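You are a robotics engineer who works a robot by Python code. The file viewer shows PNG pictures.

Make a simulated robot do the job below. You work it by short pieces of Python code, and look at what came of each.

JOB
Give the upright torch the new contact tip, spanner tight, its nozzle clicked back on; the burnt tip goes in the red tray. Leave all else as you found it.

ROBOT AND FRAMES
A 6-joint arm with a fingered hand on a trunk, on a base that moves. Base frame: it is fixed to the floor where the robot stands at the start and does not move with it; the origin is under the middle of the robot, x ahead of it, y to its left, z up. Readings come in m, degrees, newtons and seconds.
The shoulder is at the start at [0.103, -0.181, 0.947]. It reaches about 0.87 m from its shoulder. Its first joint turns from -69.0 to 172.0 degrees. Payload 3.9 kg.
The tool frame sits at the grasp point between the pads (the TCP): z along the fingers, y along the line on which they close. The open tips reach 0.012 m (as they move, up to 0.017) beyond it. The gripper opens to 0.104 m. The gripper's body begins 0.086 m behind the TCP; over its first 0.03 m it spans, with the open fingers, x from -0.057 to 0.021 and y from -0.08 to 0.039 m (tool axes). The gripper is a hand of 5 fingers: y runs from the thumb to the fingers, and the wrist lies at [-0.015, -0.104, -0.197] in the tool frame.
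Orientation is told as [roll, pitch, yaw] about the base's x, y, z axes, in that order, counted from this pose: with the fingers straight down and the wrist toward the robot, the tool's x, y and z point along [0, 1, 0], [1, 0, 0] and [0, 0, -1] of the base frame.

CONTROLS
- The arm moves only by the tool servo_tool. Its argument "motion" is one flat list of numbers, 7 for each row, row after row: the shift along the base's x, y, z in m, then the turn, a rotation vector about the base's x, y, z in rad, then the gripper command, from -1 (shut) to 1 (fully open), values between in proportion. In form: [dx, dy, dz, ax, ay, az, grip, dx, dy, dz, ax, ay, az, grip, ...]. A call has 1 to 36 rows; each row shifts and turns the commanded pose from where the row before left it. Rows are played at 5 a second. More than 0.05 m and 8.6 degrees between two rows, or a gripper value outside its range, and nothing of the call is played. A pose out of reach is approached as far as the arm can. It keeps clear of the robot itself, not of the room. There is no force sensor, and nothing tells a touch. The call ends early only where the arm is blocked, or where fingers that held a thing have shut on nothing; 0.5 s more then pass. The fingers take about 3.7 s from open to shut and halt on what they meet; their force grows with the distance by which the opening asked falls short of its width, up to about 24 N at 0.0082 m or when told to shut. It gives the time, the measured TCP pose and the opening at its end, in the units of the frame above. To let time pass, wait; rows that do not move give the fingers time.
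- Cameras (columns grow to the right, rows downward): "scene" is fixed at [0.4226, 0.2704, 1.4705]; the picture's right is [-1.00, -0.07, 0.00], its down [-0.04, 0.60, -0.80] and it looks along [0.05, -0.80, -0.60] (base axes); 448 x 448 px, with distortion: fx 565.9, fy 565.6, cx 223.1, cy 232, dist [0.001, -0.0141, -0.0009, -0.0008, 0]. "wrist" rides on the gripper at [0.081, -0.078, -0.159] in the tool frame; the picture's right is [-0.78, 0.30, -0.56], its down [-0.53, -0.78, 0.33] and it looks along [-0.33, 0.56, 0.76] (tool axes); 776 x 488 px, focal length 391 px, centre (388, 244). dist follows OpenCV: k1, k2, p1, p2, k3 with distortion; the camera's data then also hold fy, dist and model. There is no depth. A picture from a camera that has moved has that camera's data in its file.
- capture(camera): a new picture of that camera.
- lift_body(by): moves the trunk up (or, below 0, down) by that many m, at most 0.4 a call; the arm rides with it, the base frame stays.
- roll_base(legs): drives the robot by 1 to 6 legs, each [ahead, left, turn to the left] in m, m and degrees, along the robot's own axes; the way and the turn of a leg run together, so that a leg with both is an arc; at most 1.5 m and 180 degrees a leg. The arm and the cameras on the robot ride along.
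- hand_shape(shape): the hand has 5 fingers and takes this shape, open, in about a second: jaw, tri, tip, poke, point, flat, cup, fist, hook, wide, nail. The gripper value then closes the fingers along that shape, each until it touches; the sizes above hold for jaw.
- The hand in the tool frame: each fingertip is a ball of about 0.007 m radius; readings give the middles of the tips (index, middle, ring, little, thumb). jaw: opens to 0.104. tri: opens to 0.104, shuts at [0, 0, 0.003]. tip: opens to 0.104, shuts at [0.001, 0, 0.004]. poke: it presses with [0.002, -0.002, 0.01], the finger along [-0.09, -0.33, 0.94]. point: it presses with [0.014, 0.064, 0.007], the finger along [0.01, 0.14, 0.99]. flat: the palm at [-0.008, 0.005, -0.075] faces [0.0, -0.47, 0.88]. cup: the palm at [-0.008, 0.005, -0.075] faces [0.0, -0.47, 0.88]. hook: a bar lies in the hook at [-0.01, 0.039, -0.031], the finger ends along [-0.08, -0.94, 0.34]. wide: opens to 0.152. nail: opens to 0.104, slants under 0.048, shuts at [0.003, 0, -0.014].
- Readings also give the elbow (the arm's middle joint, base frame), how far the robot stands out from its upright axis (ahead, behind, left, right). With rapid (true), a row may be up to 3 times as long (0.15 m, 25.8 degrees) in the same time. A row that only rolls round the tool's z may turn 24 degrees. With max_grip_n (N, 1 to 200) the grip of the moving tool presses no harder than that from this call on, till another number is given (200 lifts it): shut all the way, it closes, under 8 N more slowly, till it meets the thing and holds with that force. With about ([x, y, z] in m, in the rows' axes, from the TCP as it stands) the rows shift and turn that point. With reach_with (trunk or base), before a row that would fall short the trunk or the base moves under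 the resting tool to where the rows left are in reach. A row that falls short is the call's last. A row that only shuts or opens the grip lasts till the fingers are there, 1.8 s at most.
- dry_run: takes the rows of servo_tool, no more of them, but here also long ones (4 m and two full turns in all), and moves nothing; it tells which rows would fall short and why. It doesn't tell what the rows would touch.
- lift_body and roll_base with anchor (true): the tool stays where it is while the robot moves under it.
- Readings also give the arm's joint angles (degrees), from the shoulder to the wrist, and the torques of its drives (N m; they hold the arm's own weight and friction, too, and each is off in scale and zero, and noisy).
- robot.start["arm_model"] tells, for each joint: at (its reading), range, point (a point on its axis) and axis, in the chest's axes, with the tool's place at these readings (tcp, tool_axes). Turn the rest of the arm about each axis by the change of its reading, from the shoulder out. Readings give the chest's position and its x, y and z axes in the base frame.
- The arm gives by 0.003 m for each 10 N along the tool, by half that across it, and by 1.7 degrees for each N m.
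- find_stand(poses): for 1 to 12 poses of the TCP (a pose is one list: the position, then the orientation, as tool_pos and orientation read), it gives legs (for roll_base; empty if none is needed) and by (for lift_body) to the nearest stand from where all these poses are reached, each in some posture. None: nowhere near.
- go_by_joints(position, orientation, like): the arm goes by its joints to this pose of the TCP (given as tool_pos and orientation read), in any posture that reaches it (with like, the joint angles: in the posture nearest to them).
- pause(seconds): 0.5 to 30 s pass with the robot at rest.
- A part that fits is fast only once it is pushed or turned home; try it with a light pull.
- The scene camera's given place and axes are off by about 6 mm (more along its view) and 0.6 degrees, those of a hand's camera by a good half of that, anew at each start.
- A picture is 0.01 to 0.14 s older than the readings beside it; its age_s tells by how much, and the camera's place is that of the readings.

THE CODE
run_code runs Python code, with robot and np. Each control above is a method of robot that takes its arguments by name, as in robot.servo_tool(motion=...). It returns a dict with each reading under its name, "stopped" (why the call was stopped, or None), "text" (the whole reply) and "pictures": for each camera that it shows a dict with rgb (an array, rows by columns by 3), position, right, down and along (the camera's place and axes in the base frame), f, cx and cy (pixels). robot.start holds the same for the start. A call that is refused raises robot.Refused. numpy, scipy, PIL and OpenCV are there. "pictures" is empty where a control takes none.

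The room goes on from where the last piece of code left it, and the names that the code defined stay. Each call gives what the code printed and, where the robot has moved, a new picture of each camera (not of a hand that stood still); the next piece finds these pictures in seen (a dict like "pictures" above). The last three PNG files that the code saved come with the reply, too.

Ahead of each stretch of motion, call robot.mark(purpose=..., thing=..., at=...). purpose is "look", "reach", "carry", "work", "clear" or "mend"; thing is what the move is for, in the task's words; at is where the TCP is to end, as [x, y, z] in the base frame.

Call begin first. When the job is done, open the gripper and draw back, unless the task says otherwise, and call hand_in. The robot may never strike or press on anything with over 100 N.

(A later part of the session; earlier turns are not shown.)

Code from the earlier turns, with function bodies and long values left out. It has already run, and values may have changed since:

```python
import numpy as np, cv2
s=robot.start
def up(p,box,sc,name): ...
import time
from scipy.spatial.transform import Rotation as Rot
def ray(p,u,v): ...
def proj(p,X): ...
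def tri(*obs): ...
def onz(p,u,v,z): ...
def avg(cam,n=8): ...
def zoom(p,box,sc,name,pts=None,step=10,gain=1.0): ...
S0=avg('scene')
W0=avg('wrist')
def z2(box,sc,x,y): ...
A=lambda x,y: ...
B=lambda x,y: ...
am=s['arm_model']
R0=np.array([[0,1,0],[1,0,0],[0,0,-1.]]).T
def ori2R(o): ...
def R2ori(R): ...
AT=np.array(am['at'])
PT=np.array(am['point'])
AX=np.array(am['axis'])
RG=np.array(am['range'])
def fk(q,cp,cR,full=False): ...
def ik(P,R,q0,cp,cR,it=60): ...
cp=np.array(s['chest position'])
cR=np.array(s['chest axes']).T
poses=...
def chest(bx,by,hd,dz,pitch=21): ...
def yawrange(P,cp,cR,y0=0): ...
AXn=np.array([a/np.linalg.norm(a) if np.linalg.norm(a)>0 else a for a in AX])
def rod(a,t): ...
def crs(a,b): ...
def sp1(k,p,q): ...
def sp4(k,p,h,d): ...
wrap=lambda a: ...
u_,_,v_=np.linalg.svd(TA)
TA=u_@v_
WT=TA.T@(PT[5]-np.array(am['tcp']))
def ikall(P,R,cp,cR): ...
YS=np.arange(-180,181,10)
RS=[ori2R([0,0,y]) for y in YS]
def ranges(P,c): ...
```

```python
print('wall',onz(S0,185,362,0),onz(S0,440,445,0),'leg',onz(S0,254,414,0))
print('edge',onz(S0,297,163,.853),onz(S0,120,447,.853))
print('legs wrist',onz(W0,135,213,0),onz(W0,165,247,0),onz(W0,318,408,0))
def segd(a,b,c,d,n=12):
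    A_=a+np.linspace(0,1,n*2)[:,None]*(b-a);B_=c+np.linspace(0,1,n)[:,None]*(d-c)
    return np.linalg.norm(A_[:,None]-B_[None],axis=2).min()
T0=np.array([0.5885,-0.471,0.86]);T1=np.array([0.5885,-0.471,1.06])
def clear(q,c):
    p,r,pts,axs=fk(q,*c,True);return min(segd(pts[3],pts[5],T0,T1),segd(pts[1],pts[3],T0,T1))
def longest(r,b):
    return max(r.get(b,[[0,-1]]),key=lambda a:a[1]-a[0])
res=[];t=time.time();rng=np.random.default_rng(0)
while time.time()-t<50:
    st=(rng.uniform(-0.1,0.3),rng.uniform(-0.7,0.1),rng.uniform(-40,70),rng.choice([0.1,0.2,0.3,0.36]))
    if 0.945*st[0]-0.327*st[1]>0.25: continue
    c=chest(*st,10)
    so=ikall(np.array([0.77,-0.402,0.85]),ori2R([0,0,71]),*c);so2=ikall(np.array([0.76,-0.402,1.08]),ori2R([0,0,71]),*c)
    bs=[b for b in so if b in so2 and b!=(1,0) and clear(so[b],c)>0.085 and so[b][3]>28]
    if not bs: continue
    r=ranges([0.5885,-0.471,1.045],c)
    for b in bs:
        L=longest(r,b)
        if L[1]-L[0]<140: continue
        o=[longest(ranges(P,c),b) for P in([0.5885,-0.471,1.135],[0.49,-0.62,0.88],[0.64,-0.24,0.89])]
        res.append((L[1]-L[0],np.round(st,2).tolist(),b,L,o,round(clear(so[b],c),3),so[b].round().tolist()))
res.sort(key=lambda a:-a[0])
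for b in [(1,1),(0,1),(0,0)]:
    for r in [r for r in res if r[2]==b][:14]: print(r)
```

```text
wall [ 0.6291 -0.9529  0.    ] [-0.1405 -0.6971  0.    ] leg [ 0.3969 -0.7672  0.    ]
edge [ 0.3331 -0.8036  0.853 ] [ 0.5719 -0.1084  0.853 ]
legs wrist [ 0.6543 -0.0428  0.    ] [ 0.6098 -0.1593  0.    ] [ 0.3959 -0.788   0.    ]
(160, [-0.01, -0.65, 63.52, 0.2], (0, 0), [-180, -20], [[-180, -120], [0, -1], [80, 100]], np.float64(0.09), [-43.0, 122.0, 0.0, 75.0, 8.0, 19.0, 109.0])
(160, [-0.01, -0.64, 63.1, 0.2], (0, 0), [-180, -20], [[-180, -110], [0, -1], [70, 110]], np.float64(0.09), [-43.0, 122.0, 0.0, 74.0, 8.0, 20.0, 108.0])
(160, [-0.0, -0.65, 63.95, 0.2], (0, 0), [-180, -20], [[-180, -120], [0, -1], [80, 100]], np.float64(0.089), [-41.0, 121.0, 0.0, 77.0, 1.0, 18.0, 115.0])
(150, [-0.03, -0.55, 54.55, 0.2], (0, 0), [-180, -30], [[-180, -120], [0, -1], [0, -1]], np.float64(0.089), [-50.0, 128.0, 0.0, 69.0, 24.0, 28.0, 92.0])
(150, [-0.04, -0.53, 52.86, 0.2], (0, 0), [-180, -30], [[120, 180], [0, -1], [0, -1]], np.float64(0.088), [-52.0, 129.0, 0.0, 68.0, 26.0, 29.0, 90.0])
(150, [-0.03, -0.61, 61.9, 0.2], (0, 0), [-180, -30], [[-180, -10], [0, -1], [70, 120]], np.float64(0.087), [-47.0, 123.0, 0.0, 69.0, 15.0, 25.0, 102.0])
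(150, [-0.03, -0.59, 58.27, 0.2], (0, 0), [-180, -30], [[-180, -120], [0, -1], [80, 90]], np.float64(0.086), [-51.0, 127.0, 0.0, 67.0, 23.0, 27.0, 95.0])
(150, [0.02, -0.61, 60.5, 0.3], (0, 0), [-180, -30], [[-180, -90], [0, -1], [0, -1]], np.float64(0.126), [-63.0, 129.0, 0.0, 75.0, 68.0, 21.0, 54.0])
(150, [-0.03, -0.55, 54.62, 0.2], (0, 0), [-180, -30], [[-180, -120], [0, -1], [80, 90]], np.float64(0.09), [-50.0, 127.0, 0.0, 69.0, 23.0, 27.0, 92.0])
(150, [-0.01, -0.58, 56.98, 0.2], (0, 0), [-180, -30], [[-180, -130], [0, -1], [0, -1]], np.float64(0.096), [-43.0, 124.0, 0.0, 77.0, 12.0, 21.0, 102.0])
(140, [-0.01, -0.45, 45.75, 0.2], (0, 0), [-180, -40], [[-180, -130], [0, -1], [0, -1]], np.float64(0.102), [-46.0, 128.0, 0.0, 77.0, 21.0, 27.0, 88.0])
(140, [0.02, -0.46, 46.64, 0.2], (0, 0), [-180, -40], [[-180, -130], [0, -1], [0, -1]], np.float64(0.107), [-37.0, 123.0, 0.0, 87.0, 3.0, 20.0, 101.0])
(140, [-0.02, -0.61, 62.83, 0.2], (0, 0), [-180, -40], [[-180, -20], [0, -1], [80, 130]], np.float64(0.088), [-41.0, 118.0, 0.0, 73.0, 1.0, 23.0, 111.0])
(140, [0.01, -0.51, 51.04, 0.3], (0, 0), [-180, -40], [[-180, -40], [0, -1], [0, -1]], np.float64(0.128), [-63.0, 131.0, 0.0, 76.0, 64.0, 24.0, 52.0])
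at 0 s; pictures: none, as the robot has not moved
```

```python
Nn=np.array([0.945,-0.327,0]);Mm=np.array([0.327,0.945,0])
YS=np.arange(-160,161,10);RS=[ori2R([0,0,y]) for y in YS]
res=[];t=time.time()
while time.time()-t<90:
    n_,m_=rng.uniform(0.02,0.26),rng.uniform(-0.37,0.15);b_=n_*Nn+m_*Mm
    st=(b_[0],b_[1],rng.uniform(-60,20),rng.choice([0.25,0.36]))
    c=chest(*st,10);b=(1,1)
    L=longest(ranges([0.5885,-0.471,1.045],c),b)
    if L[1]-L[0]<130: continue
    so=ikall(np.array([0.77,-0.402,0.85]),ori2R([0,0,71]),*c)
    o=[longest(ranges(P,c),b) for P in([0.5885,-0.471,1.135],[0.49,-0.62,0.88],[0.64,-0.24,0.89])]
    res.append((L[1]-L[0],np.round(st,2).tolist(),round(n_,2),round(m_,2),L,o,float(round(clear(so[b],c),3)) if b in so else -1,so[b].round().tolist() if b in so else None))
print(len(res))
res.sort(key=lambda a:-a[0])
for r in res[:25]: print(r)
res.sort(key=lambda a:-a[6]);print()
for r in res[:25]: print(r)
```

```text
759
(200, [0.03, -0.03, -34.0, 0.36], 0.04, -0.02, [-130, 70], [[-100, 40], [-130, 30], [40, 60]], -1, None)
(190, [-0.03, -0.15, -23.79, 0.36], 0.02, -0.15, [-110, 80], [[-70, 40], [-140, 70], [50, 50]], -1, None)
(190, [0.13, 0.11, -41.46, 0.36], 0.09, 0.15, [-140, 50], [[-110, 50], [-110, -10], [0, 80]], -1, None)
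(190, [0.07, -0.01, -38.09, 0.36], 0.07, 0.02, [-120, 70], [[-100, 30], [-130, 30], [50, 70]], -1, None)
(190, [0.06, 0.04, -31.28, 0.36], 0.04, 0.06, [-130, 60], [[-100, 40], [-120, 10], [-10, 70]], -1, None)
(190, [0.17, 0.09, -48.73, 0.36], 0.14, 0.14, [-130, 60], [[-110, 10], [-120, 0], [40, 90]], -1, None)
(190, [0.15, 0.1, -42.4, 0.36], 0.11, 0.14, [-130, 60], [[-100, 20], [-120, 0], [0, 90]], -1, None)
(190, [-0.1, -0.35, -5.25, 0.36], 0.02, -0.37, [-90, 100], [[-70, 60], [-110, 100], [0, -1]], -1, None)
(190, [0.06, 0.04, -32.39, 0.36], 0.04, 0.06, [-130, 60], [[-100, 60], [-120, 10], [-10, 70]], -1, None)
(190, [0.1, 0.11, -34.5, 0.36], 0.06, 0.14, [-140, 50], [[-100, 50], [-110, -10], [-30, 80]], -1, None)
(190, [0.05, 0.07, -26.03, 0.36], 0.03, 0.09, [-140, 50], [[-90, 40], [-120, 0], [-70, 80]], -1, None)
(190, [0.12, 0.07, -39.23, 0.36], 0.09, 0.11, [-130, 60], [[-100, 30], [-120, 10], [10, 80]], -1, None)
(190, [0.12, 0.07, -40.43, 0.36], 0.09, 0.11, [-130, 60], [[-100, 30], [-120, 0], [10, 80]], -1, None)
(190, [0.15, 0.09, -45.13, 0.36], 0.11, 0.13, [-130, 60], [[-110, 20], [-120, 0], [20, 90]], -1, None)
(190, [0.13, 0.07, -43.06, 0.36], 0.1, 0.11, [-130, 60], [[-110, 20], [-120, 10], [30, 80]], -1, None)
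(190, [0.07, 0.0, -36.93, 0.36], 0.06, 0.02, [-120, 70], [[-100, 30], [-130, 30], [40, 70]], -1, None)
(190, [0.1, 0.07, -37.8, 0.36], 0.07, 0.1, [-140, 50], [[-100, 30], [-120, 0], [0, 80]], -1, None)
(190, [0.11, 0.04, -42.59, 0.36], 0.09, 0.08, [-130, 60], [[-110, 20], [-120, 10], [40, 80]], -1, None)
(190, [0.13, 0.07, -45.26, 0.36], 0.1, 0.11, [-140, 50], [[-110, 30], [-120, 0], [40, 80]], -1, None)
(190, [0.09, 0.11, -28.96, 0.36], 0.05, 0.14, [-140, 50], [[-90, 50], [-110, -10], [-130, 80]], -1, None)
(190, [0.14, 0.06, -45.96, 0.36], 0.11, 0.1, [-130, 60], [[-110, 20], [-120, 10], [50, 80]], -1, None)
(190, [0.14, 0.11, -40.19, 0.36], 0.09, 0.15, [-140, 50], [[-110, 30], [-110, -10], [-10, 80]], -1, None)
(180, [0.04, 0.06, -27.66, 0.36], 0.02, 0.07, [-130, 50], [[-100, 50], [-110, 0], [-40, 70]], -1, None)
(180, [0.07, 0.07, -33.14, 0.36], 0.04, 0.09, [-130, 50], [[-100, 50], [-110, 0], [-20, 70]], -1, None)
(180, [0.08, 0.05, -29.9, 0.36], 0.06, 0.08, [-110, 70], [[-80, 30], [-130, 10], [-20, 80]], -1, None)

(130, [0.08, -0.19, 3.11, 0.36], 0.14, -0.15, [-30, 100], [[40, 90], [70, 120], [-30, 100]], 0.063, [57.0, 20.0, 0.0, 42.0, 50.0, -86.0, -83.0])
(130, [0.09, -0.18, 2.59, 0.36], 0.14, -0.15, [-30, 100], [[50, 90], [70, 120], [-30, 100]], 0.06, [55.0, 20.0, 0.0, 46.0, 51.0, -88.0, -82.0])
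(130, [0.25, 0.03, -22.69, 0.36], 0.23, 0.11, [-60, 70], [[10, 60], [-120, 70], [-40, 70]], 0.032, [58.0, 15.0, 0.0, 43.0, 46.0, -100.0, -101.0])
(200, [0.03, -0.03, -34.0, 0.36], 0.04, -0.02, [-130, 70], [[-100, 40], [-130, 30], [40, 60]], -1, None)
(190, [-0.03, -0.15, -23.79, 0.36], 0.02, -0.15, [-110, 80], [[-70, 40], [-140, 70], [50, 50]], -1, None)
(190, [0.13, 0.11, -41.46, 0.36], 0.09, 0.15, [-140, 50], [[-110, 50], [-110, -10], [0, 80]], -1, None)
(190, [0.07, -0.01, -38.09, 0.36], 0.07, 0.02, [-120, 70], [[-100, 30], [-130, 30], [50, 70]], -1, None)
(190, [0.06, 0.04, -31.28, 0.36], 0.04, 0.06, [-130, 60], [[-100, 40], [-120, 10], [-10, 70]], -1, None)
(190, [0.17, 0.09, -48.73, 0.36], 0.14, 0.14, [-130, 60], [[-110, 10], [-120, 0], [40, 90]], -1, None)
(190, [0.15, 0.1, -42.4, 0.36], 0.11, 0.14, [-130, 60], [[-100, 20], [-120, 0], [0, 90]], -1, None)
(190, [-0.1, -0.35, -5.25, 0.36], 0.02, -0.37, [-90, 100], [[-70, 60], [-110, 100], [0, -1]], -1, None)
(190, [0.06, 0.04, -32.39, 0.36], 0.04, 0.06, [-130, 60], [[-100, 60], [-120, 10], [-10, 70]], -1, None)
(190, [0.1, 0.11, -34.5, 0.36], 0.06, 0.14, [-140, 50], [[-100, 50], [-110, -10], [-30, 80]], -1, None)
(190, [0.05, 0.07, -26.03, 0.36], 0.03, 0.09, [-140, 50], [[-90, 40], [-120, 0], [-70, 80]], -1, None)
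(190, [0.12, 0.07, -39.23, 0.36], 0.09, 0.11, [-130, 60], [[-100, 30], [-120, 10], [10, 80]], -1, None)
(190, [0.12, 0.07, -40.43, 0.36], 0.09, 0.11, [-130, 60], [[-100, 30], [-120, 0], [10, 80]], -1, None)
(190, [0.15, 0.09, -45.13, 0.36], 0.11, 0.13, [-130, 60], [[-110, 20], [-120, 0], [20, 90]], -1, None)
(190, [0.13, 0.07, -43.06, 0.36], 0.1, 0.11, [-130, 60], [[-110, 20], [-120, 10], [30, 80]], -1, None)
(190, [0.07, 0.0, -36.93, 0.36], 0.06, 0.02, [-120, 70], [[-100, 30], [-130, 30], [40, 70]], -1, None)
(190, [0.1, 0.07, -37.8, 0.36], 0.07, 0.1, [-140, 50], [[-100, 30], [-120, 0], [0, 80]], -1, None)
(190, [0.11, 0.04, -42.59, 0.36], 0.09, 0.08, [-130, 60], [[-110, 20], [-120, 10], [40, 80]], -1, None)
(190, [0.13, 0.07, -45.26, 0.36], 0.1, 0.11, [-140, 50], [[-110, 30], [-120, 0], [40, 80]], -1, None)
(190, [0.09, 0.11, -28.96, 0.36], 0.05, 0.14, [-140, 50], [[-90, 50], [-110, -10], [-130, 80]], -1, None)
(190, [0.14, 0.06, -45.96, 0.36], 0.11, 0.1, [-130, 60], [[-110, 20], [-120, 10], [50, 80]], -1, None)
(190, [0.14, 0.11, -40.19, 0.36], 0.09, 0.15, [-140, 50], [[-110, 30], [-110, -10], [-10, 80]], -1, None)
at 0 s; pictures: none, as the robot has not moved
```

```python
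robot.mark(purpose='reach',thing='nozzle',at=[0.5885,-0.471,1.03])
def show(r,keys=('stopped','time','tool_pos','orientation','width','joint angles','joint torques','robot x, y, heading','chest position')):
    global last
    last=r
    print(' | '.join(f'{k}: {r.get(k)}' for k in keys))
r=robot.lift_body(by=0.37);print(r['text']);last=r
W1=avg('wrist',4)
```

```text
time: 5.1
tool_pos: [0.1507, -0.3597, 1.4914]
orientation: [-0.2, -15.6, -0.1]
width: 0.1037
shape: jaw
fingertips: [[0.0063, 0.0578, 0.0028], [-0.0109, 0.0585, 0.0048], [-0.0279, 0.0584, 0.0], [-0.0428, 0.0572, -0.0196], [0.0001, -0.0588, 0.0018]]
joint angles: [90.7, 102.8, 0.0, 132.8, 125.4, -109.9, 44.5]
joint torques: [-2.17, -0.9, -0.12, -3.8, -1.05, 0.68, -0.08]
elbow: [-0.064, -0.5003, 1.3743]
trunk travel left (down, up): [-0.452, 0.005]
robot x, y, heading: [-0.0023, 0.0027, 0.2]
stands out: [0.284, 0.285, 0.284, 0.585]
chest position: [-0.0328, -0.0048, 1.3491]
chest axes: [[1.0, 0.0, 0.0018], [0.0, 1.0, 0.0035], [-0.0018, -0.0035, 1.0]]
the hand was carried 0.107 m aside
at 5 s; pictures: scene, wrist
```

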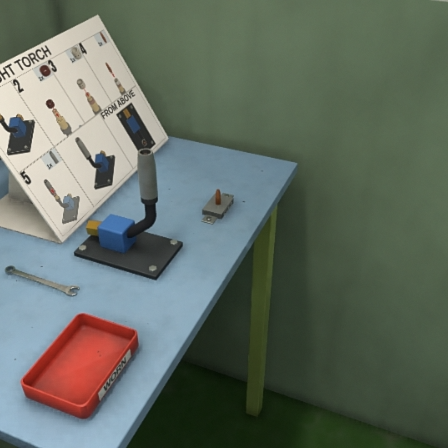

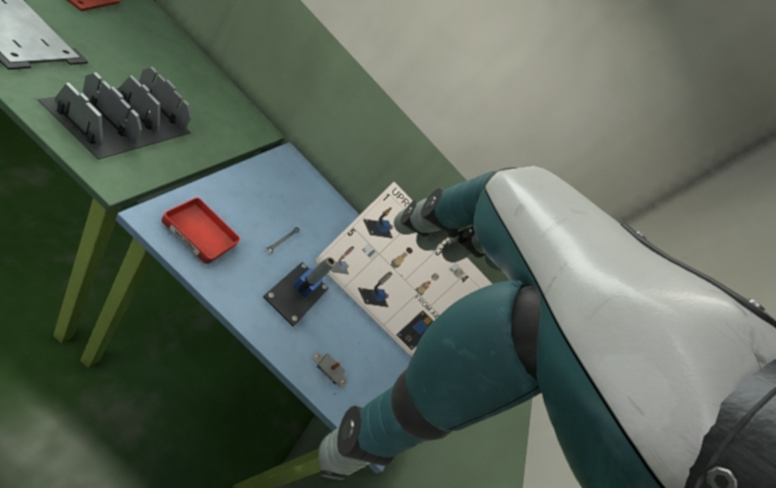

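```python
def chest(bx,by,hd,dz=0.37):
    a=dz/0.37;Rz=Rot.from_euler('z',hd,degrees=True).as_matrix()
    return np.array([bx,by,0])+Rz@((1-a)*np.array([0.068,-0.006,0.96])+a*np.array([-0.0305,-0.0075,1.349])),Rz@Rot.from_euler('y',21*(1-a),degrees=True).as_matrix()
res=[];t=time.time()
while time.time()-t<80:
    n_,m_=rng.uniform(0.12,0.285),rng.uniform(-0.37,0.05);b_=n_*Nn+m_*Mm
    st=(b_[0],b_[1],rng.uniform(-40,30),0.37)
    c=chest(*st);b=(1,1)
    L=longest(ranges([0.5885,-0.471,1.045],c),b)
    if L[1]-L[0]<90: continue
    so=ikall(np.array([0.765,-0.40,0.85]),ori2R([0,0,71]),*c)
    o=[longest(ranges(P,c),b) for P in([0.5885,-0.471,1.135],[0.49,-0.62,0.88],[0.64,-0.24,0.89])]
    res.append((L[1]-L[0],np.round(st,2).tolist(),round(n_,2),round(m_,2),L,o,float(round(clear(so[b],c),3)) if b in so else -1,so[b].round().tolist() if b in so else None))
print(len(res))
res.sort(key=lambda a:-a[0])
for r in [r for r in res if min(o[1]-o[0] for o in r[5])>=40][:20]: print(r)
res.sort(key=lambda a:-a[6]);print()
for r in res[:20]: print(r)
zoom(W1,(250,210,390,400),6,'a.png')
```

```text
2080
(210, [0.08, -0.14, -24.18, 0.37], 0.12, -0.1, [-130, 80], [[-90, 50], [-130, 50], [20, 60]], -1, None)
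(210, [0.15, -0.02, -31.11, 0.37], 0.15, 0.03, [-140, 70], [[-100, 40], [-120, 10], [-10, 70]], -1, None)
(200, [0.12, -0.07, -28.93, 0.37], 0.14, -0.03, [-130, 70], [[-100, 50], [-120, 30], [10, 60]], -1, None)
(200, [0.13, -0.06, -31.45, 0.37], 0.14, -0.01, [-130, 70], [[-100, 40], [-120, 20], [10, 70]], -1, None)
(200, [0.13, -0.0, -25.2, 0.37], 0.13, 0.04, [-140, 60], [[-90, 50], [-120, 10], [-50, 70]], -1, None)
(200, [0.16, -0.02, -32.43, 0.37], 0.16, 0.03, [-130, 70], [[-100, 40], [-120, 10], [0, 70]], -1, None)
(200, [0.12, -0.04, -27.62, 0.37], 0.13, 0.0, [-130, 70], [[-100, 50], [-120, 20], [-10, 70]], -1, None)
(200, [0.12, -0.07, -30.66, 0.37], 0.13, -0.03, [-130, 70], [[-100, 50], [-120, 20], [10, 60]], -1, None)
(200, [0.18, -0.03, -36.36, 0.37], 0.18, 0.03, [-130, 70], [[-100, 30], [-120, 10], [10, 80]], -1, None)
(200, [0.12, -0.09, -29.78, 0.37], 0.14, -0.04, [-120, 80], [[-100, 40], [-130, 30], [20, 70]], -1, None)
(200, [0.15, -0.05, -35.01, 0.37], 0.15, -0.0, [-130, 70], [[-110, 40], [-120, 20], [20, 70]], -1, None)
(200, [0.11, -0.1, -29.68, 0.37], 0.13, -0.06, [-130, 70], [[-100, 50], [-120, 30], [20, 60]], -1, None)
(200, [0.12, -0.07, -29.95, 0.37], 0.14, -0.03, [-130, 70], [[-100, 40], [-120, 30], [10, 60]], -1, None)
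(200, [0.13, -0.03, -28.09, 0.37], 0.14, 0.01, [-130, 70], [[-100, 50], [-120, 20], [-10, 70]], -1, None)
(200, [0.14, -0.06, -27.54, 0.37], 0.15, -0.01, [-120, 80], [[-90, 40], [-130, 30], [0, 70]], -1, None)
(200, [0.18, -0.03, -39.1, 0.37], 0.18, 0.03, [-130, 70], [[-110, 30], [-120, 10], [30, 80]], -1, None)
(200, [0.11, -0.11, -26.61, 0.37], 0.14, -0.07, [-120, 80], [[-90, 40], [-130, 40], [20, 70]], -1, None)
(200, [0.09, -0.11, -22.9, 0.37], 0.12, -0.07, [-120, 80], [[-90, 50], [-130, 40], [0, 60]], -1, None)
(190, [0.12, -0.04, -20.0, 0.37], 0.13, 0.0, [-110, 80], [[-70, 50], [-130, 30], [-60, 80]], -1, None)
(190, [0.16, -0.04, -36.78, 0.37], 0.16, 0.02, [-130, 60], [[-110, 40], [-120, 10], [20, 70]], -1, None)

(90, [0.14, -0.44, 24.9, 0.37], 0.28, -0.37, [30, 120], [[50, 110], [-60, 160], [-10, 140]], 0.131, [34.0, 17.0, 0.0, 60.0, 45.0, -74.0, -58.0])
(90, [0.15, -0.43, 9.06, 0.37], 0.28, -0.36, [-10, 80], [[0, -1], [-90, 120], [60, 110]], 0.129, [51.0, 2.0, 0.0, 30.0, 37.0, -68.0, -74.0])
(160, [0.15, -0.44, 19.66, 0.37], 0.28, -0.36, [-60, 100], [[40, 100], [-70, 140], [20, 130]], 0.127, [38.0, 12.0, 0.0, 54.0, 42.0, -74.0, -62.0])
(100, [0.15, -0.43, 9.88, 0.37], 0.28, -0.35, [-20, 80], [[0, -1], [-80, 120], [50, 120]], 0.127, [51.0, 3.0, 0.0, 32.0, 38.0, -68.0, -73.0])
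(110, [0.12, -0.43, 23.78, 0.37], 0.26, -0.37, [0, 110], [[30, 110], [-60, 150], [-60, 130]], 0.126, [41.0, 17.0, 0.0, 47.0, 45.0, -71.0, -64.0])
(90, [0.15, -0.42, 23.04, 0.37], 0.28, -0.35, [30, 120], [[50, 110], [-60, 150], [0, 140]], 0.126, [34.0, 17.0, 0.0, 60.0, 46.0, -75.0, -60.0])
(130, [0.11, -0.43, 29.79, 0.37], 0.25, -0.37, [0, 130], [[40, 120], [-50, 20], [-70, 130]], 0.125, [36.0, 24.0, 0.0, 53.0, 51.0, -71.0, -60.0])
(120, [0.12, -0.42, 28.01, 0.37], 0.25, -0.36, [0, 120], [[40, 120], [-60, 30], [-70, 140]], 0.125, [36.0, 22.0, 0.0, 54.0, 50.0, -72.0, -60.0])
(110, [0.11, -0.39, 19.62, 0.37], 0.23, -0.33, [0, 110], [[20, 100], [-60, 140], [-70, 120]], 0.125, [58.0, 16.0, 0.0, 15.0, 47.0, -64.0, -81.0])
(100, [0.13, -0.42, 28.59, 0.37], 0.26, -0.35, [30, 130], [[50, 120], [-60, 20], [-80, 140]], 0.125, [33.0, 24.0, 0.0, 59.0, 51.0, -73.0, -58.0])
(160, [0.14, -0.43, 18.23, 0.37], 0.28, -0.36, [-60, 100], [[40, 90], [-70, 140], [20, 130]], 0.124, [41.0, 11.0, 0.0, 49.0, 42.0, -73.0, -65.0])
(120, [0.1, -0.42, 26.64, 0.37], 0.23, -0.37, [0, 120], [[20, 110], [-60, 60], [-60, 120]], 0.124, [48.0, 20.0, 0.0, 34.0, 48.0, -68.0, -70.0])
(120, [0.13, -0.42, 24.78, 0.37], 0.26, -0.36, [0, 120], [[40, 110], [-60, 50], [-70, 130]], 0.124, [38.0, 19.0, 0.0, 51.0, 47.0, -72.0, -63.0])
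(100, [0.15, -0.41, 7.86, 0.37], 0.28, -0.34, [-20, 80], [[-20, -20], [-90, 120], [50, 120]], 0.124, [52.0, 3.0, 0.0, 29.0, 38.0, -68.0, -75.0])
(160, [0.13, -0.42, 16.9, 0.37], 0.26, -0.35, [-60, 100], [[40, 90], [-70, 140], [20, 120]], 0.123, [46.0, 11.0, 0.0, 41.0, 42.0, -71.0, -69.0])
(130, [0.15, -0.42, 12.54, 0.37], 0.28, -0.35, [-40, 90], [[60, 70], [-80, 130], [40, 120]], 0.123, [46.0, 6.0, 0.0, 40.0, 39.0, -71.0, -70.0])
(120, [0.11, -0.42, 25.38, 0.37], 0.24, -0.36, [0, 120], [[20, 110], [-60, 60], [-60, 120]], 0.123, [43.0, 19.0, 0.0, 42.0, 48.0, -70.0, -67.0])
(120, [0.1, -0.43, 27.15, 0.37], 0.24, -0.37, [0, 120], [[20, 110], [-60, 40], [-60, 120]], 0.123, [43.0, 21.0, 0.0, 42.0, 49.0, -70.0, -66.0])
(140, [0.13, -0.37, 13.54, 0.37], 0.24, -0.31, [-40, 100], [[30, 90], [-70, 130], [10, 120]], 0.122, [58.0, 11.0, 0.0, 17.0, 45.0, -65.0, -82.0])
(120, [0.12, -0.41, 26.52, 0.37], 0.24, -0.35, [0, 120], [[30, 110], [-60, 30], [-70, 130]], 0.122, [39.0, 21.0, 0.0, 49.0, 49.0, -72.0, -64.0])
at 5 s; pictures: a.png
```

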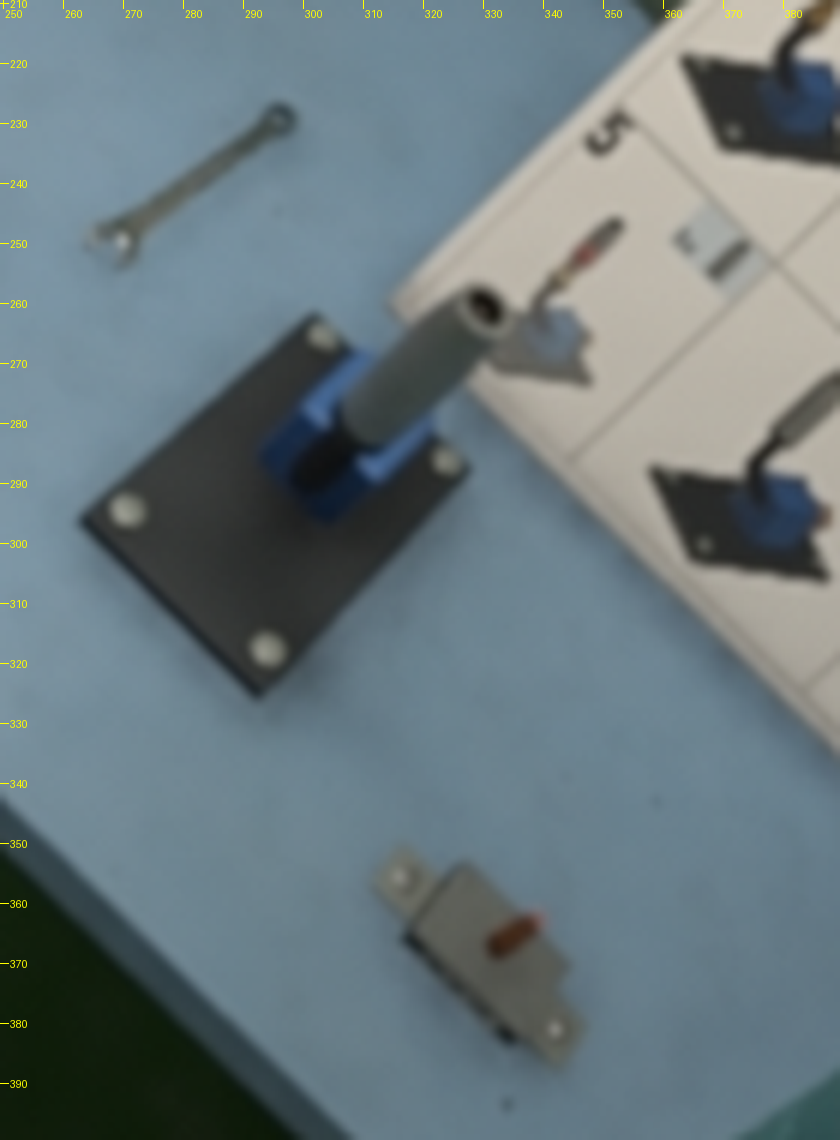

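```python
YS=np.arange(-120,141,5);RS=[ori2R([0,0,y]) for y in YS]
b=(1,1)
for m_ in(-0.22,-0.26,-0.30):
  for n_ in(0.24,0.26,0.28):
    for hd in (0,4,8,12,16):
        b_=n_*Nn+m_*Mm;c=chest(b_[0],b_[1],hd)
        so=ikall(np.array([0.765,-0.40,0.845]),ori2R([0,0,71]),*c)
        if b not in so: continue
        print(m_,n_,hd,b_[:2].round(3),[ranges(P,c).get(b) for P in([0.5885,-0.471,1.045],[0.5885,-0.471,1.135],[0.49,-0.62,0.88],[0.64,-0.24,0.89])],round(clear(so[b],c),3),so[b][3].round())
C=lambda x,y:(W1,)+z2((250,210),6,x,y)
print('noz top',tri(B(925,205),C(485,305)),tri(A(728,84),B(925,205),C(485,305)))
print('bolt',tri(B(212,548),C(127,510)),tri(A(764,663),B(212,548),C(127,510)))
print('newtip top',tri(A(1090,273),C(537,920)))
```

```text
-0.22 0.24 8 [ 0.155 -0.286] [[[-15, 100]], [[10, 95]], [[-80, 135]], [[-120, -105], [0, 140]]] 0.09 38.0
-0.22 0.24 12 [ 0.155 -0.286] [[[-15, 110]], [[25, 105]], [[-80, -5], [70, 140]], [[-100, -85], [-20, 130]]] 0.089 48.0
-0.22 0.24 16 [ 0.155 -0.286] [[[15, 30], [55, 120]], [[75, 115]], [[-80, -20], [90, 140]], [[-95, 125]]] 0.09 54.0
-0.22 0.26 0 [ 0.174 -0.293] [[[-75, 85]], [[20, 75]], [[-90, 120]], [[30, 140]]] 0.095 31.0
-0.22 0.26 4 [ 0.174 -0.293] [[[-15, 95]], [[20, 90]], [[-85, 125]], [[20, 130]]] 0.089 43.0
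-0.22 0.26 8 [ 0.174 -0.293] [[[10, 105]], [[30, 100]], [[-80, 15], [50, 135]], [[10, 125]]] 0.089 52.0
-0.22 0.26 12 [ 0.174 -0.293] [[[25, 115]], [[40, 110]], [[-80, -5], [80, 140]], [[-100, -100], [-5, 125]]] 0.091 58.0
-0.22 0.26 16 [ 0.174 -0.293] [[[70, 125]], [[85, 120]], [[-80, -20], [100, 140]], [[-95, -75], [-25, 125]]] 0.094 63.0
-0.22 0.28 0 [ 0.193 -0.299] [[[-80, 85]], [[25, 80]], [[-85, 120]], [[40, 125]]] 0.088 48.0
-0.22 0.28 4 [ 0.193 -0.299] [[[-65, -45], [20, 95]], [[35, 90]], [[-80, 130]], [[30, 120]]] 0.088 55.0
-0.22 0.28 8 [ 0.193 -0.299] [[[30, 105]], [[45, 105]], [[-80, 10], [65, 140]], [[15, 120]]] 0.09 61.0
-0.22 0.28 12 [ 0.193 -0.299] [[[40, 115]], [[55, 115]], [[-80, -10], [85, 140]], [[5, 120]]] 0.094 66.0
-0.22 0.28 16 [ 0.193 -0.299] [[[75, 125]], [[90, 125]], [[-80, -20], [105, 140]], [[-95, -90], [-10, 120]]] 0.099 70.0
-0.26 0.24 12 [ 0.142 -0.324] [[[-10, 105]], [[15, 100]], [[-75, 140]], [[-100, -90], [-5, 140]]] 0.099 39.0
-0.26 0.24 16 [ 0.142 -0.324] [[[-10, 115]], [[30, 110]], [[-75, 5], [75, 140]], [[-110, -65], [-30, 140]]] 0.098 48.0
-0.26 0.26 4 [ 0.161 -0.331] [[[-75, 90]], [[30, 75]], [[-85, 125]], [[35, 135]]] 0.103 31.0
-0.26 0.26 8 [ 0.161 -0.331] [[[-60, -35], [-10, 100]], [[20, 90]], [[-80, 130]], [[20, 140]]] 0.099 44.0
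-0.26 0.26 12 [ 0.161 -0.331] [[[15, 105]], [[35, 100]], [[-75, 30], [50, 140]], [[-110, -105], [5, 140]]] 0.099 52.0
-0.26 0.26 16 [ 0.161 -0.331] [[[25, 115]], [[40, 110]], [[-70, 5], [85, 140]], [[-100, -85], [-10, 135]]] 0.101 58.0
-0.26 0.28 0 [ 0.18  -0.337] [[[-35, 80]], None, [[-90, 120]], [[55, 140]]] 0.101 38.0
-0.26 0.28 4 [ 0.18  -0.337] [[[-80, 90]], [[30, 80]], [[-85, 125]], [[40, 140]]] 0.098 48.0
-0.26 0.28 8 [ 0.18  -0.337] [[[-70, -25], [20, 100]], [[40, 95]], [[-80, 135]], [[30, 140]]] 0.099 55.0
-0.26 0.28 12 [ 0.18  -0.337] [[[35, 110]], [[45, 105]], [[-75, 20], [65, 140]], [[-120, -120], [15, 135]]] 0.101 61.0
-0.26 0.28 16 [ 0.18  -0.337] [[[40, 120]], [[55, 115]], [[-70, 5], [90, 140]], [[5, 130]]] 0.105 66.0
-0.3 0.24 16 [ 0.129 -0.362] [[[-5, 110]], [[15, 100]], [[-70, 140]], [[-85, -75], [-10, 135]]] 0.108 37.0
-0.3 0.26 8 [ 0.148 -0.369] [[[-75, 90]], [[40, 75]], [[-80, 125]], [[30, 130]]] 0.114 27.0
-0.3 0.26 12 [ 0.148 -0.369] [[[-60, 100]], [[25, 90]], [[-75, 135]], [[20, 135]]] 0.109 42.0
-0.3 0.26 16 [ 0.148 -0.369] [[[-5, 110]], [[35, 105]], [[-70, 140]], [[-90, -90], [5, 140]]] 0.109 50.0
-0.3 0.28 4 [ 0.166 -0.375] [[[-25, 80]], None, [[-90, 120]], [[55, 130]]] 0.112 35.0
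-0.3 0.28 8 [ 0.166 -0.375] [[[-45, 90]], [[40, 80]], [[-80, 130]], [[40, 135]]] 0.109 46.0
-0.3 0.28 12 [ 0.166 -0.375] [[[-65, -10], [15, 100]], [[40, 95]], [[-75, 140]], [[30, 140]]] 0.109 54.0
-0.3 0.28 16 [ 0.166 -0.375] [[[35, 110]], [[50, 105]], [[-70, 140]], [[15, 140]]] 0.112 60.0
noz top (array([ 0.5914, -0.4747,  1.0615]), [np.float64(0.0008), np.float64(0.0008)]) (array([ 0.5906, -0.4738,  1.0592]), [np.float64(0.0049), np.float64(0.0027), np.float64(0.0026)])
bolt (array([ 0.5832, -0.4322,  0.8736]), [np.float64(0.0013), np.float64(0.0013)]) (array([ 0.5881, -0.433 ,  0.8653]), [np.float64(0.0048), np.float64(0.0038), np.float64(0.002)])
newtip top (array([ 0.495 , -0.6349,  0.8903]), [np.float64(0.0033), np.float64(0.0033)])
at 5 s; pictures: none, as the robot has not moved
```

```python
def cur_chest(): return np.array(last['chest position']),np.array(last['chest axes']).T
P=np.array([0.59-0.18,-0.474+0.297,1.125])
so=ikall(P,ori2R([0,0,28]),*cur_chest());print(so)
r=robot.go_by_joints(position=P.tolist(),orientation=[0,0,28],like=so[(1,1)].tolist());show(r);print(r['stands out'],r['elbow'])
```

```text
{(1, 0): array([  22.06324513,   36.4421534 ,    0.        ,  139.12615456,
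       -123.88351881,  108.72317036, -166.60012115]), (1, 1): array([  22.06324513,   36.4421534 ,    0.        ,  139.12615456,
         56.10973265, -108.72756417,   13.39790444])}
stopped: None | time: 10.8 | tool_pos: [0.4109, -0.1782, 1.1242] | orientation: [0.1, 0.1, 27.8] | width: 0.1038 | joint angles: [-33.5, 137.8, 0.0, 133.8, 9.2, -16.3, 109.9] | joint torques: [11.37, 6.56, -0.15, -1.87, -0.33, -0.18, 0.02] | robot x, y, heading: [-0.0022, 0.0027, 0.2] | chest position: [-0.0289, -0.005, 1.3485]
[0.491, 0.284, 0.284, 0.487] [0.1706, -0.4058, 1.5357]
at 11 s; pictures: scene, wrist
```

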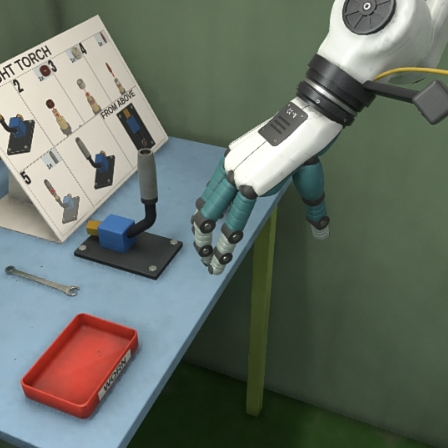

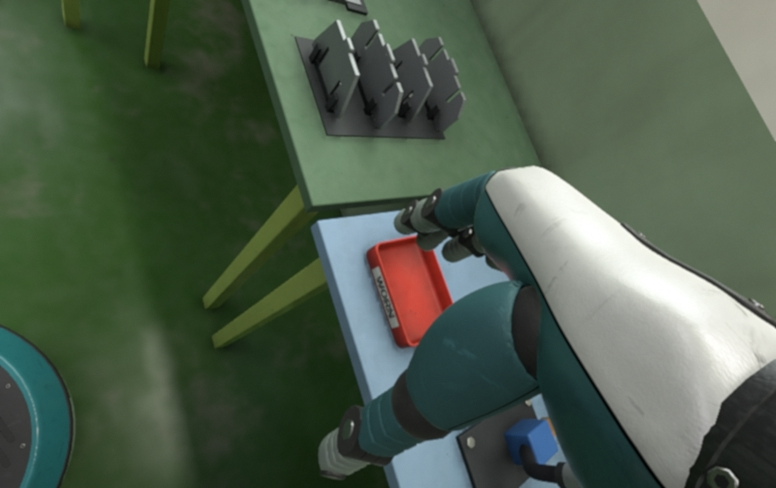

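```python
W2=avg('wrist',4);S2=avg('scene',4);r2=last
print(fk(last['joint angles'],*cur_chest())[0])
KX=[np.array([[0,-a[2],a[1]],[a[2],0,-a[0]],[-a[1],a[0],0]]) for a in AXn]
JI=[0,1,3,4,5,6];TCP0=np.array(am['tcp'])
def bfk(Q):
    n=len(Q);R=np.tile(np.eye(3),(n,1,1));t=np.zeros((n,3));pts=[];axs=[]
    for i in JI:
        p=R@PT[i]+t;pts.append(p);axs.append(R@AXn[i])
        a=np.radians(Q[:,i]-AT[i])[:,None,None]
        R=R@(np.eye(3)+np.sin(a)*KX[i]+(1-np.cos(a))*(KX[i]@KX[i]));t=p-R@PT[i]
    return R@TCP0+t,R@TA,np.stack(pts,1),np.stack(axs,1)
def bik(P,R,Q,it=30):
    Q=Q.copy()
    for k in range(it):
        p,r,pts,axs=bfk(Q)
        e=np.c_[P-p,0.2*Rot.from_matrix(R@r.transpose(0,2,1)).as_rotvec()]
        if k==it-1:break
        Jt=np.concatenate([np.cross(axs,p[:,None]-pts),0.2*axs],2)
        dq=np.degrees((Jt@np.linalg.solve(Jt.transpose(0,2,1)@Jt+2e-5*np.eye(6),e[...,None]))[...,0])
        Q[:,JI]+=dq*np.minimum(1,20/(np.abs(dq).max(1)+1e-9))[:,None]
    ok=(np.linalg.norm(e,axis=1)<5e-4)
    return Q,ok
inl=lambda Q:np.all((Q>=RG[:,0]-1e-6)&(Q<=RG[:,1]+1e-6),axis=-1)
def allsol(P,R,c,n=60):
    Q=rng.uniform(RG[:,0],RG[:,1],(n,7));Q,ok=bik(np.tile(c[1].T@(np.array(P)-c[0]),(n,1)),np.tile(c[1].T@R,(n,1,1)),Q,50)
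    Q=wrap(Q);out=[]
    for q in Q[ok&inl(Q)]:
        if not any(np.abs(q-o).max()<3 for o in out): out.append(q)
    return np.round(out,1)
print(allsol(P,ori2R([0,0,28]),cur_chest()))
# batch study over stands
def study(ST,seed,y0):
    CS=[chest(*st) for st in ST];CP=np.array([c[0] for c in CS]);CR=np.array([c[1] for c in CS]);CT=CR.transpose(0,2,1)
    def step(P,y,Q,it=6):
        Q2,ok=bik((CT@(np.array(P)-CP)[...,None])[...,0],CT@ori2R([0,0,y]),Q,it)
        return Q2,ok&inl(Q2)&((np.abs(Q2-Q).max(1)<40)|(it>10))
    def path(Q,ok,wps):
        for (a,ya),(b,yb) in zip(wps[:-1],wps[1:]):
            for u in np.linspace(0,1,8)[1:]:
                Q,o=step(np.array(a)*(1-u)+np.array(b)*u,ya*(1-u)+yb*u,Q);ok=ok&o
        return Q,ok
    T=[0.59,-0.474,1.045]
    Q0,ok0=step(T,y0,np.tile(np.array(seed,float),(len(ST),1)),40)
    lim=[]
    for sg in(-1,1):
        Q=Q0;ok=ok0.copy();L=np.full(len(ST),y0)
        for k in range(1,40):
            Q,o=step(T,y0+sg*5*k,Q);ok&=o;L[ok]=y0+sg*5*k
            if not ok.any():break
        lim.append(L)
    hi=path(Q0,ok0,[(T,y0),([0.59,-0.474,1.135],y0)])[1]
    Qs,sp=path(Q0,ok0,[(T,y0),([0.70,-0.42,1.07],71),([0.765,-0.40,0.845],71)])
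    pts=(CR[:,None]@bfk(Qs)[2][...,None])[...,0]+CP[:,None]
    cl=np.array([min(segd(p[3],p[4],T0,T1),segd(p[2],p[3],T0,T1)) if k else -1 for p,k in zip(pts,sp)])
    nw=[path(Q0,ok0,[(T,y0),([0.495,-0.635,0.88],y)])[1] for y in(-60,0,60,100)]
    tr=[path(Q0,ok0,[(T,y0),([0.63,-0.25,0.89],y)])[1] for y in(0,60,100)]
    return [dict(st=np.round(ST[i],3).tolist(),n=round(float(Nn[:2]@ST[i][:2]),2),m=round(float(Mm[:2]@ST[i][:2]),2),rg=(int(lim[0][i]),int(lim[1][i])),hi=int(hi[i]),cl=round(float(cl[i]),3),nw=[int(a[i]) for a in nw],tr=[int(a[i]) for a in tr],q=Q0[i].round().astype(int).tolist()) for i in range(len(ST)) if ok0[i]]
n=2500
B_=rng.uniform(0.05,0.285,(n,1))*Nn[:2]+rng.uniform(-0.33,0.25,(n,1))*Mm[:2]
ST=np.c_[B_,rng.uniform(-45,45,n),np.full(n,0.37)]
t=time.time()
RES={}
for nm,seed in dict(down=[30,20,0,110,50,-90,-20],up=[-33,135,0,120,9,-16,100]).items():
    res=RES[nm]=study(ST,seed,55);print(nm,len(res),time.time()-t)
    res.sort(key=lambda a:a['rg'][0]-a['rg'][1])
    for a in res[:8]:print(a)
    print(' with spanner')
    for a in [a for a in res if a['cl']>0.08][:12]:print(a)
```

```text
[ 0.40867976 -0.177602    1.12614652]
[[-33.9 138.    0.  133.1   7.4 -15.7 111.5]]
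down 1010 5.9252989292144775
{'st': [0.045, -0.206, -9.268, 0.37], 'n': 0.11, 'm': -0.18, 'rg': (-130, 105), 'hi': 1, 'cl': -1.0, 'nw': [1, 1, 1, 0], 'tr': [0, 1, 0], 'q': [44, 5, 0, 78, 39, -102, -52]}
{'st': [0.029, -0.221, -5.493, 0.37], 'n': 0.1, 'm': -0.2, 'rg': (-130, 105), 'hi': 1, 'cl': -1.0, 'nw': [1, 1, 1, 0], 'tr': [0, 1, 0], 'q': [44, 8, 0, 78, 40, -101, -50]}
{'st': [0.006, -0.182, 3.79, 0.37], 'n': 0.07, 'm': -0.17, 'rg': (-135, 100), 'hi': 1, 'cl': -1.0, 'nw': [1, 1, 1, 0], 'tr': [1, 1, 0], 'q': [41, 25, 0, 78, 53, -96, -47]}
{'st': [0.054, -0.102, -5.697, 0.37], 'n': 0.08, 'm': -0.08, 'rg': (-140, 90), 'hi': 1, 'cl': -1.0, 'nw': [1, 1, 0, 0], 'tr': [1, 1, 0], 'q': [45, 23, 0, 71, 53, -100, -57]}
{'st': [0.016, -0.141, 2.94, 0.37], 'n': 0.06, 'm': -0.13, 'rg': (-135, 95), 'hi': 1, 'cl': -1.0, 'nw': [1, 1, 1, 0], 'tr': [1, 1, 0], 'q': [41, 29, 0, 75, 56, -96, -50]}
{'st': [0.101, -0.111, -20.866, 0.37], 'n': 0.13, 'm': -0.07, 'rg': (-140, 90), 'hi': 1, 'cl': -1.0, 'nw': [1, 1, 0, 0], 'tr': [0, 1, 0], 'q': [49, 4, 0, 69, 41, -105, -63]}
{'st': [0.134, -0.077, -24.709, 0.37], 'n': 0.15, 'm': -0.03, 'rg': (-140, 90), 'hi': 0, 'cl': -1.0, 'nw': [1, 1, 0, 0], 'tr': [0, 1, 0], 'q': [50, 5, 0, 68, 42, -107, -66]}
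{'st': [0.079, -0.096, -12.146, 0.37], 'n': 0.11, 'm': -0.06, 'rg': (-140, 90), 'hi': 1, 'cl': -1.0, 'nw': [1, 1, 0, 0], 'tr': [1, 1, 0], 'q': [47, 16, 0, 70, 49, -103, -60]}
 with spanner
up 241 11.029174327850342
{'st': [0.112, -0.116, 0.343, 0.37], 'n': 0.14, 'm': -0.07, 'rg': (-50, 90), 'hi': 1, 'cl': -1.0, 'nw': [0, 0, 0, 0], 'tr': [0, 0, 0], 'q': [-55, 127, 0, 89, 17, 32, 65]}
{'st': [0.002, -0.232, 16.77, 0.37], 'n': 0.08, 'm': -0.22, 'rg': (-40, 85), 'hi': 1, 'cl': -1.0, 'nw': [0, 0, 0, 0], 'tr': [0, 0, 0], 'q': [-54, 124, 0, 88, 20, 25, 74]}
{'st': [0.081, -0.338, 25.679, 0.37], 'n': 0.19, 'm': -0.29, 'rg': (-35, 70), 'hi': 0, 'cl': -1.0, 'nw': [0, 0, 0, 0], 'tr': [0, 0, 0], 'q': [-26, 92, 0, 126, 65, -32, 17]}
{'st': [0.038, -0.361, 30.589, 0.37], 'n': 0.15, 'm': -0.33, 'rg': (-40, 65), 'hi': 0, 'cl': -1.0, 'nw': [0, 0, 0, 0], 'tr': [0, 0, 0], 'q': [-28, 97, 0, 120, 68, -27, 19]}
{'st': [0.014, -0.347, 30.209, 0.37], 'n': 0.13, 'm': -0.32, 'rg': (-45, 60), 'hi': 0, 'cl': -1.0, 'nw': [0, 0, 0, 0], 'tr': [0, 0, 0], 'q': [-33, 106, 0, 115, 79, -17, 14]}
{'st': [0.183, -0.234, 6.52, 0.37], 'n': 0.25, 'm': -0.16, 'rg': (-40, 60), 'hi': 1, 'cl': -1.0, 'nw': [0, 0, 0, 0], 'tr': [0, 0, 0], 'q': [-34, 110, 0, 130, 77, -16, 4]}
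{'st': [0.193, -0.206, 4.329, 0.37], 'n': 0.25, 'm': -0.13, 'rg': (-45, 55), 'hi': 0, 'cl': -1.0, 'nw': [0, 0, 0, 0], 'tr': [0, 0, 0], 'q': [-32, 110, 0, 129, 92, -17, -12]}
{'st': [0.094, -0.261, 16.819, 0.37], 'n': 0.17, 'm': -0.22, 'rg': (-45, 55), 'hi': 1, 'cl': -1.0, 'nw': [0, 0, 0, 0], 'tr': [0, 0, 0], 'q': [-34, 111, 0, 121, 90, -14, -2]}
 with spanner
at 11 s; pictures: none, as the robot has not moved
```

```python
def solve_st(ST,P,R,seed,it=40):
    CS=[chest(*st) for st in ST];CP=np.array([c[0] for c in CS]);CR=np.array([c[1] for c in CS]);CT=CR.transpose(0,2,1)
    Q0=np.tile(np.array(seed,float),(len(ST),1)) if np.ndim(seed)==1 else seed
    Q,ok=bik((CT@(np.array(P)-CP)[...,None])[...,0],CT@R,Q0,it)
    return Q,ok&inl(Q),(CR[:,None]@bfk(Q)[2][...,None])[...,0]+CP[:,None]
n=4000
B_=rng.uniform(0.05,0.29,(n,1))*Nn[:2]+rng.uniform(-0.33,0.1,(n,1))*Mm[:2]
for dz in(0.37,0.28,0.18,0.05):
    ST=np.c_[B_,rng.uniform(-35,35,n),np.full(n,dz)]
    Q,ok,pts=solve_st(ST,[0.765,-0.40,0.845],ori2R([0,0,71]),[50,15,0,50,45,-80,-60])
    Q2,ok2,_=solve_st(ST,[0.74,-0.38,0.95],ori2R([0,0,71]),Q)
    out=[]
    for i in np.where(ok)[0]:
        p=pts[i];out.append((round(float(Nn[:2]@ST[i,:2]),2),round(float(Mm[:2]@ST[i,:2]),2),ST[i].round(2).tolist(),round(float(min(segd(p[3],p[4],T0,T1),segd(p[2],p[3],T0,T1))),3),int(ok2[i]),Q[i].round().astype(int).tolist(),p[2].round(2).tolist()))
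    out.sort();print(dz,len(out))
    o2=[a for a in out if a[3]>0.085]
    for a in o2[:4]:print('  ',a)
    print('   small heading')
    for a in [a for a in o2 if a[2][2]<8][:6]:print('  ',a)
res=RES['down']
for a in [a for a in res if a['n']>0.17][:10]:print(a)
for a in [a for a in res if a['st'][2]>12][:10]:print(a)
```

```text
0.37 838
   (0.24, 0.04, [0.24, -0.04, 32.46, 0.37], 0.091, 0, [-24, 70, 0, 69, 124, -50, -88], [0.5, -0.47, 1.23])
   (0.24, 0.08, [0.25, -0.01, 31.28, 0.37], 0.089, 0, [-23, 69, 0, 63, 126, -55, -94], [0.5, -0.44, 1.23])
   (0.24, 0.09, [0.26, 0.0, 34.96, 0.37], 0.105, 0, [-32, 73, 0, 58, 141, -53, -102], [0.53, -0.42, 1.25])
   (0.25, 0.07, [0.26, -0.02, 33.42, 0.37], 0.104, 0, [-32, 73, 0, 66, 137, -49, -97], [0.52, -0.45, 1.26])
   small heading
0.28 1637
   (0.17, 0.0, [0.17, -0.05, 34.33, 0.28], 0.093, 0, [-29, 88, 0, 65, 149, -52, -92], [0.5, -0.45, 1.23])
   (0.19, -0.08, [0.16, -0.14, 33.5, 0.28], 0.086, 0, [-17, 81, 0, 82, 122, -46, -67], [0.47, -0.54, 1.2])
   (0.19, -0.08, [0.16, -0.13, 34.52, 0.28], 0.095, 0, [-23, 86, 0, 80, 133, -43, -74], [0.49, -0.53, 1.22])
   (0.19, 0.08, [0.21, 0.02, 28.98, 0.28], 0.088, 0, [-25, 86, 0, 62, 145, -59, -97], [0.5, -0.41, 1.22])
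   small heading
0.18 1985
   (0.17, -0.21, [0.09, -0.25, 34.51, 0.18], 0.09, 0, [10, 78, 0, 94, 100, -59, -39], [0.45, -0.62, 1.07])
   (0.17, -0.2, [0.09, -0.24, 34.35, 0.18], 0.087, 0, [10, 78, 0, 92, 101, -60, -41], [0.45, -0.62, 1.07])
   (0.17, -0.18, [0.1, -0.22, 34.03, 0.18], 0.087, 0, [-2, 90, 0, 91, 118, -50, -50], [0.46, -0.6, 1.14])
   (0.18, -0.17, [0.11, -0.22, 32.53, 0.18], 0.092, 0, [-3, 90, 0, 94, 117, -48, -47], [0.46, -0.61, 1.14])
   small heading
0.05 1230
   (0.16, -0.27, [0.06, -0.31, 34.79, 0.05], 0.095, 1, [44, 71, 0, 97, 92, -85, -25], [0.48, -0.62, 0.92])
   (0.16, -0.21, [0.08, -0.25, 31.19, 0.05], 0.092, 1, [32, 86, 0, 98, 108, -73, -32], [0.46, -0.62, 0.99])
   (0.17, -0.27, [0.07, -0.31, 34.79, 0.05], 0.104, 1, [39, 78, 0, 100, 97, -79, -24], [0.48, -0.65, 0.95])
   (0.17, -0.27, [0.08, -0.31, 31.72, 0.05], 0.096, 1, [48, 65, 0, 100, 88, -90, -23], [0.49, -0.62, 0.9])
   small heading
   (0.28, -0.09, [0.23, -0.18, 7.79, 0.05], 0.088, 1, [49, 54, 0, 120, 92, -100, -21], [0.51, -0.59, 0.85])
{'st': [0.179, -0.033, -30.816, 0.37], 'n': 0.18, 'm': 0.03, 'rg': (-140, 85), 'hi': 0, 'cl': -1.0, 'nw': [1, 1, 0, 0], 'tr': [0, 1, 0], 'q': [52, 5, 0, 64, 43, -109, -72]}
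{'st': [0.197, 0.007, -27.937, 0.37], 'n': 0.18, 'm': 0.07, 'rg': (-140, 85), 'hi': 0, 'cl': -1.0, 'nw': [1, 1, 0, 0], 'tr': [0, 1, 1], 'q': [52, 13, 0, 64, 49, -110, -73]}
{'st': [0.194, -0.003, -30.454, 0.37], 'n': 0.18, 'm': 0.06, 'rg': (-140, 80), 'hi': 0, 'cl': -1.0, 'nw': [1, 1, 0, 0], 'tr': [0, 1, 1], 'q': [53, 9, 0, 62, 46, -110, -74]}
{'st': [0.223, 0.037, -30.931, 0.37], 'n': 0.2, 'm': 0.11, 'rg': (-140, 75), 'hi': 0, 'cl': -1.0, 'nw': [1, 1, 0, 0], 'tr': [0, 1, 1], 'q': [55, 13, 0, 57, 48, -110, -79]}
{'st': [0.238, 0.01, -40.008, 0.37], 'n': 0.22, 'm': 0.09, 'rg': (-140, 75), 'hi': 0, 'cl': -1.0, 'nw': [1, 1, 0, 0], 'tr': [0, 0, 1], 'q': [56, 1, 0, 56, 41, -111, -80]}
{'st': [0.182, -0.018, -33.456, 0.37], 'n': 0.18, 'm': 0.04, 'rg': (-140, 75), 'hi': 0, 'cl': -1.0, 'nw': [1, 1, 0, 0], 'tr': [0, 1, 0], 'q': [56, 3, 0, 56, 41, -108, -76]}
{'st': [0.267, 0.107, -24.469, 0.37], 'n': 0.22, 'm': 0.19, 'rg': (-140, 70), 'hi': 0, 'cl': -1.0, 'nw': [1, 0, 0, 0], 'tr': [1, 1, 0], 'q': [53, 30, 0, 54, 58, -110, -83]}
{'st': [0.215, 0.085, -18.63, 0.37], 'n': 0.18, 'm': 0.15, 'rg': (-140, 70), 'hi': 0, 'cl': -1.0, 'nw': [1, 0, 0, 0], 'tr': [1, 1, 1], 'q': [51, 32, 0, 56, 60, -107, -79]}
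{'st': [0.2, 0.009, -32.936, 0.37], 'n': 0.19, 'm': 0.07, 'rg': (-140, 70), 'hi': 0, 'cl': -1.0, 'nw': [1, 1, 0, 0], 'tr': [0, 1, 0], 'q': [56, 7, 0, 55, 44, -109, -78]}
{'st': [0.261, 0.062, -35.119, 0.37], 'n': 0.23, 'm': 0.14, 'rg': (-140, 70), 'hi': 0, 'cl': -1.0, 'nw': [1, 0, 0, 0], 'tr': [1, 1, 0], 'q': [57, 13, 0, 53, 47, -111, -84]}
{'st': [0.153, -0.357, 19.773, 0.37], 'n': 0.26, 'm': -0.29, 'rg': (-70, 120), 'hi': 1, 'cl': 0.032, 'nw': [1, 0, 0, 0], 'tr': [0, 1, 1], 'q': [-4, 46, 0, 137, 53, -80, 1]}
{'st': [0.004, -0.197, 12.674, 0.37], 'n': 0.07, 'm': -0.18, 'rg': (-95, 95), 'hi': 1, 'cl': -1.0, 'nw': [1, 1, 1, 0], 'tr': [1, 1, 0], 'q': [28, 41, 0, 89, 65, -89, -37]}
{'st': [-0.053, -0.313, 26.957, 0.37], 'n': 0.05, 'm': -0.31, 'rg': (-80, 110), 'hi': 1, 'cl': -1.0, 'nw': [1, 1, 1, 1], 'tr': [1, 1, 0], 'q': [22, 47, 0, 93, 63, -80, -24]}
{'st': [-0.007, -0.236, 14.506, 0.37], 'n': 0.07, 'm': -0.23, 'rg': (-90, 100), 'hi': 1, 'cl': -1.0, 'nw': [1, 1, 1, 1], 'tr': [1, 1, 0], 'q': [29, 37, 0, 91, 61, -89, -34]}
{'st': [0.003, -0.146, 14.719, 0.37], 'n': 0.05, 'm': -0.14, 'rg': (-95, 95), 'hi': 1, 'cl': -1.0, 'nw': [1, 1, 1, 0], 'tr': [1, 1, 0], 'q': [25, 51, 0, 84, 74, -84, -41]}
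{'st': [-0.033, -0.315, 21.366, 0.37], 'n': 0.07, 'm': -0.31, 'rg': (-85, 105), 'hi': 1, 'cl': -1.0, 'nw': [1, 1, 1, 1], 'tr': [1, 1, 0], 'q': [27, 36, 0, 94, 56, -88, -27]}
{'st': [0.149, -0.387, 25.168, 0.37], 'n': 0.27, 'm': -0.32, 'rg': (-65, 125), 'hi': 0, 'cl': 0.045, 'nw': [1, 0, 0, 0], 'tr': [0, 1, 1], 'q': [-10, 53, 0, 139, 50, -73, 10]}
{'st': [0.15, -0.346, 18.665, 0.37], 'n': 0.25, 'm': -0.28, 'rg': (-70, 115), 'hi': 1, 'cl': 0.028, 'nw': [1, 0, 0, 0], 'tr': [0, 1, 1], 'q': [-4, 48, 0, 136, 55, -79, 0]}
{'st': [0.002, -0.232, 16.77, 0.37], 'n': 0.08, 'm': -0.22, 'rg': (-85, 100), 'hi': 1, 'cl': -1.0, 'nw': [1, 1, 1, 1], 'tr': [1, 1, 0], 'q': [22, 45, 0, 95, 67, -85, -30]}
{'st': [-0.007, -0.343, 17.545, 0.37], 'n': 0.11, 'm': -0.33, 'rg': (-85, 100), 'hi': 1, 'cl': -1.0, 'nw': [1, 1, 1, 1], 'tr': [1, 1, 0], 'q': [29, 25, 0, 98, 47, -93, -26]}
at 11 s; pictures: none, as the robot has not moved
```

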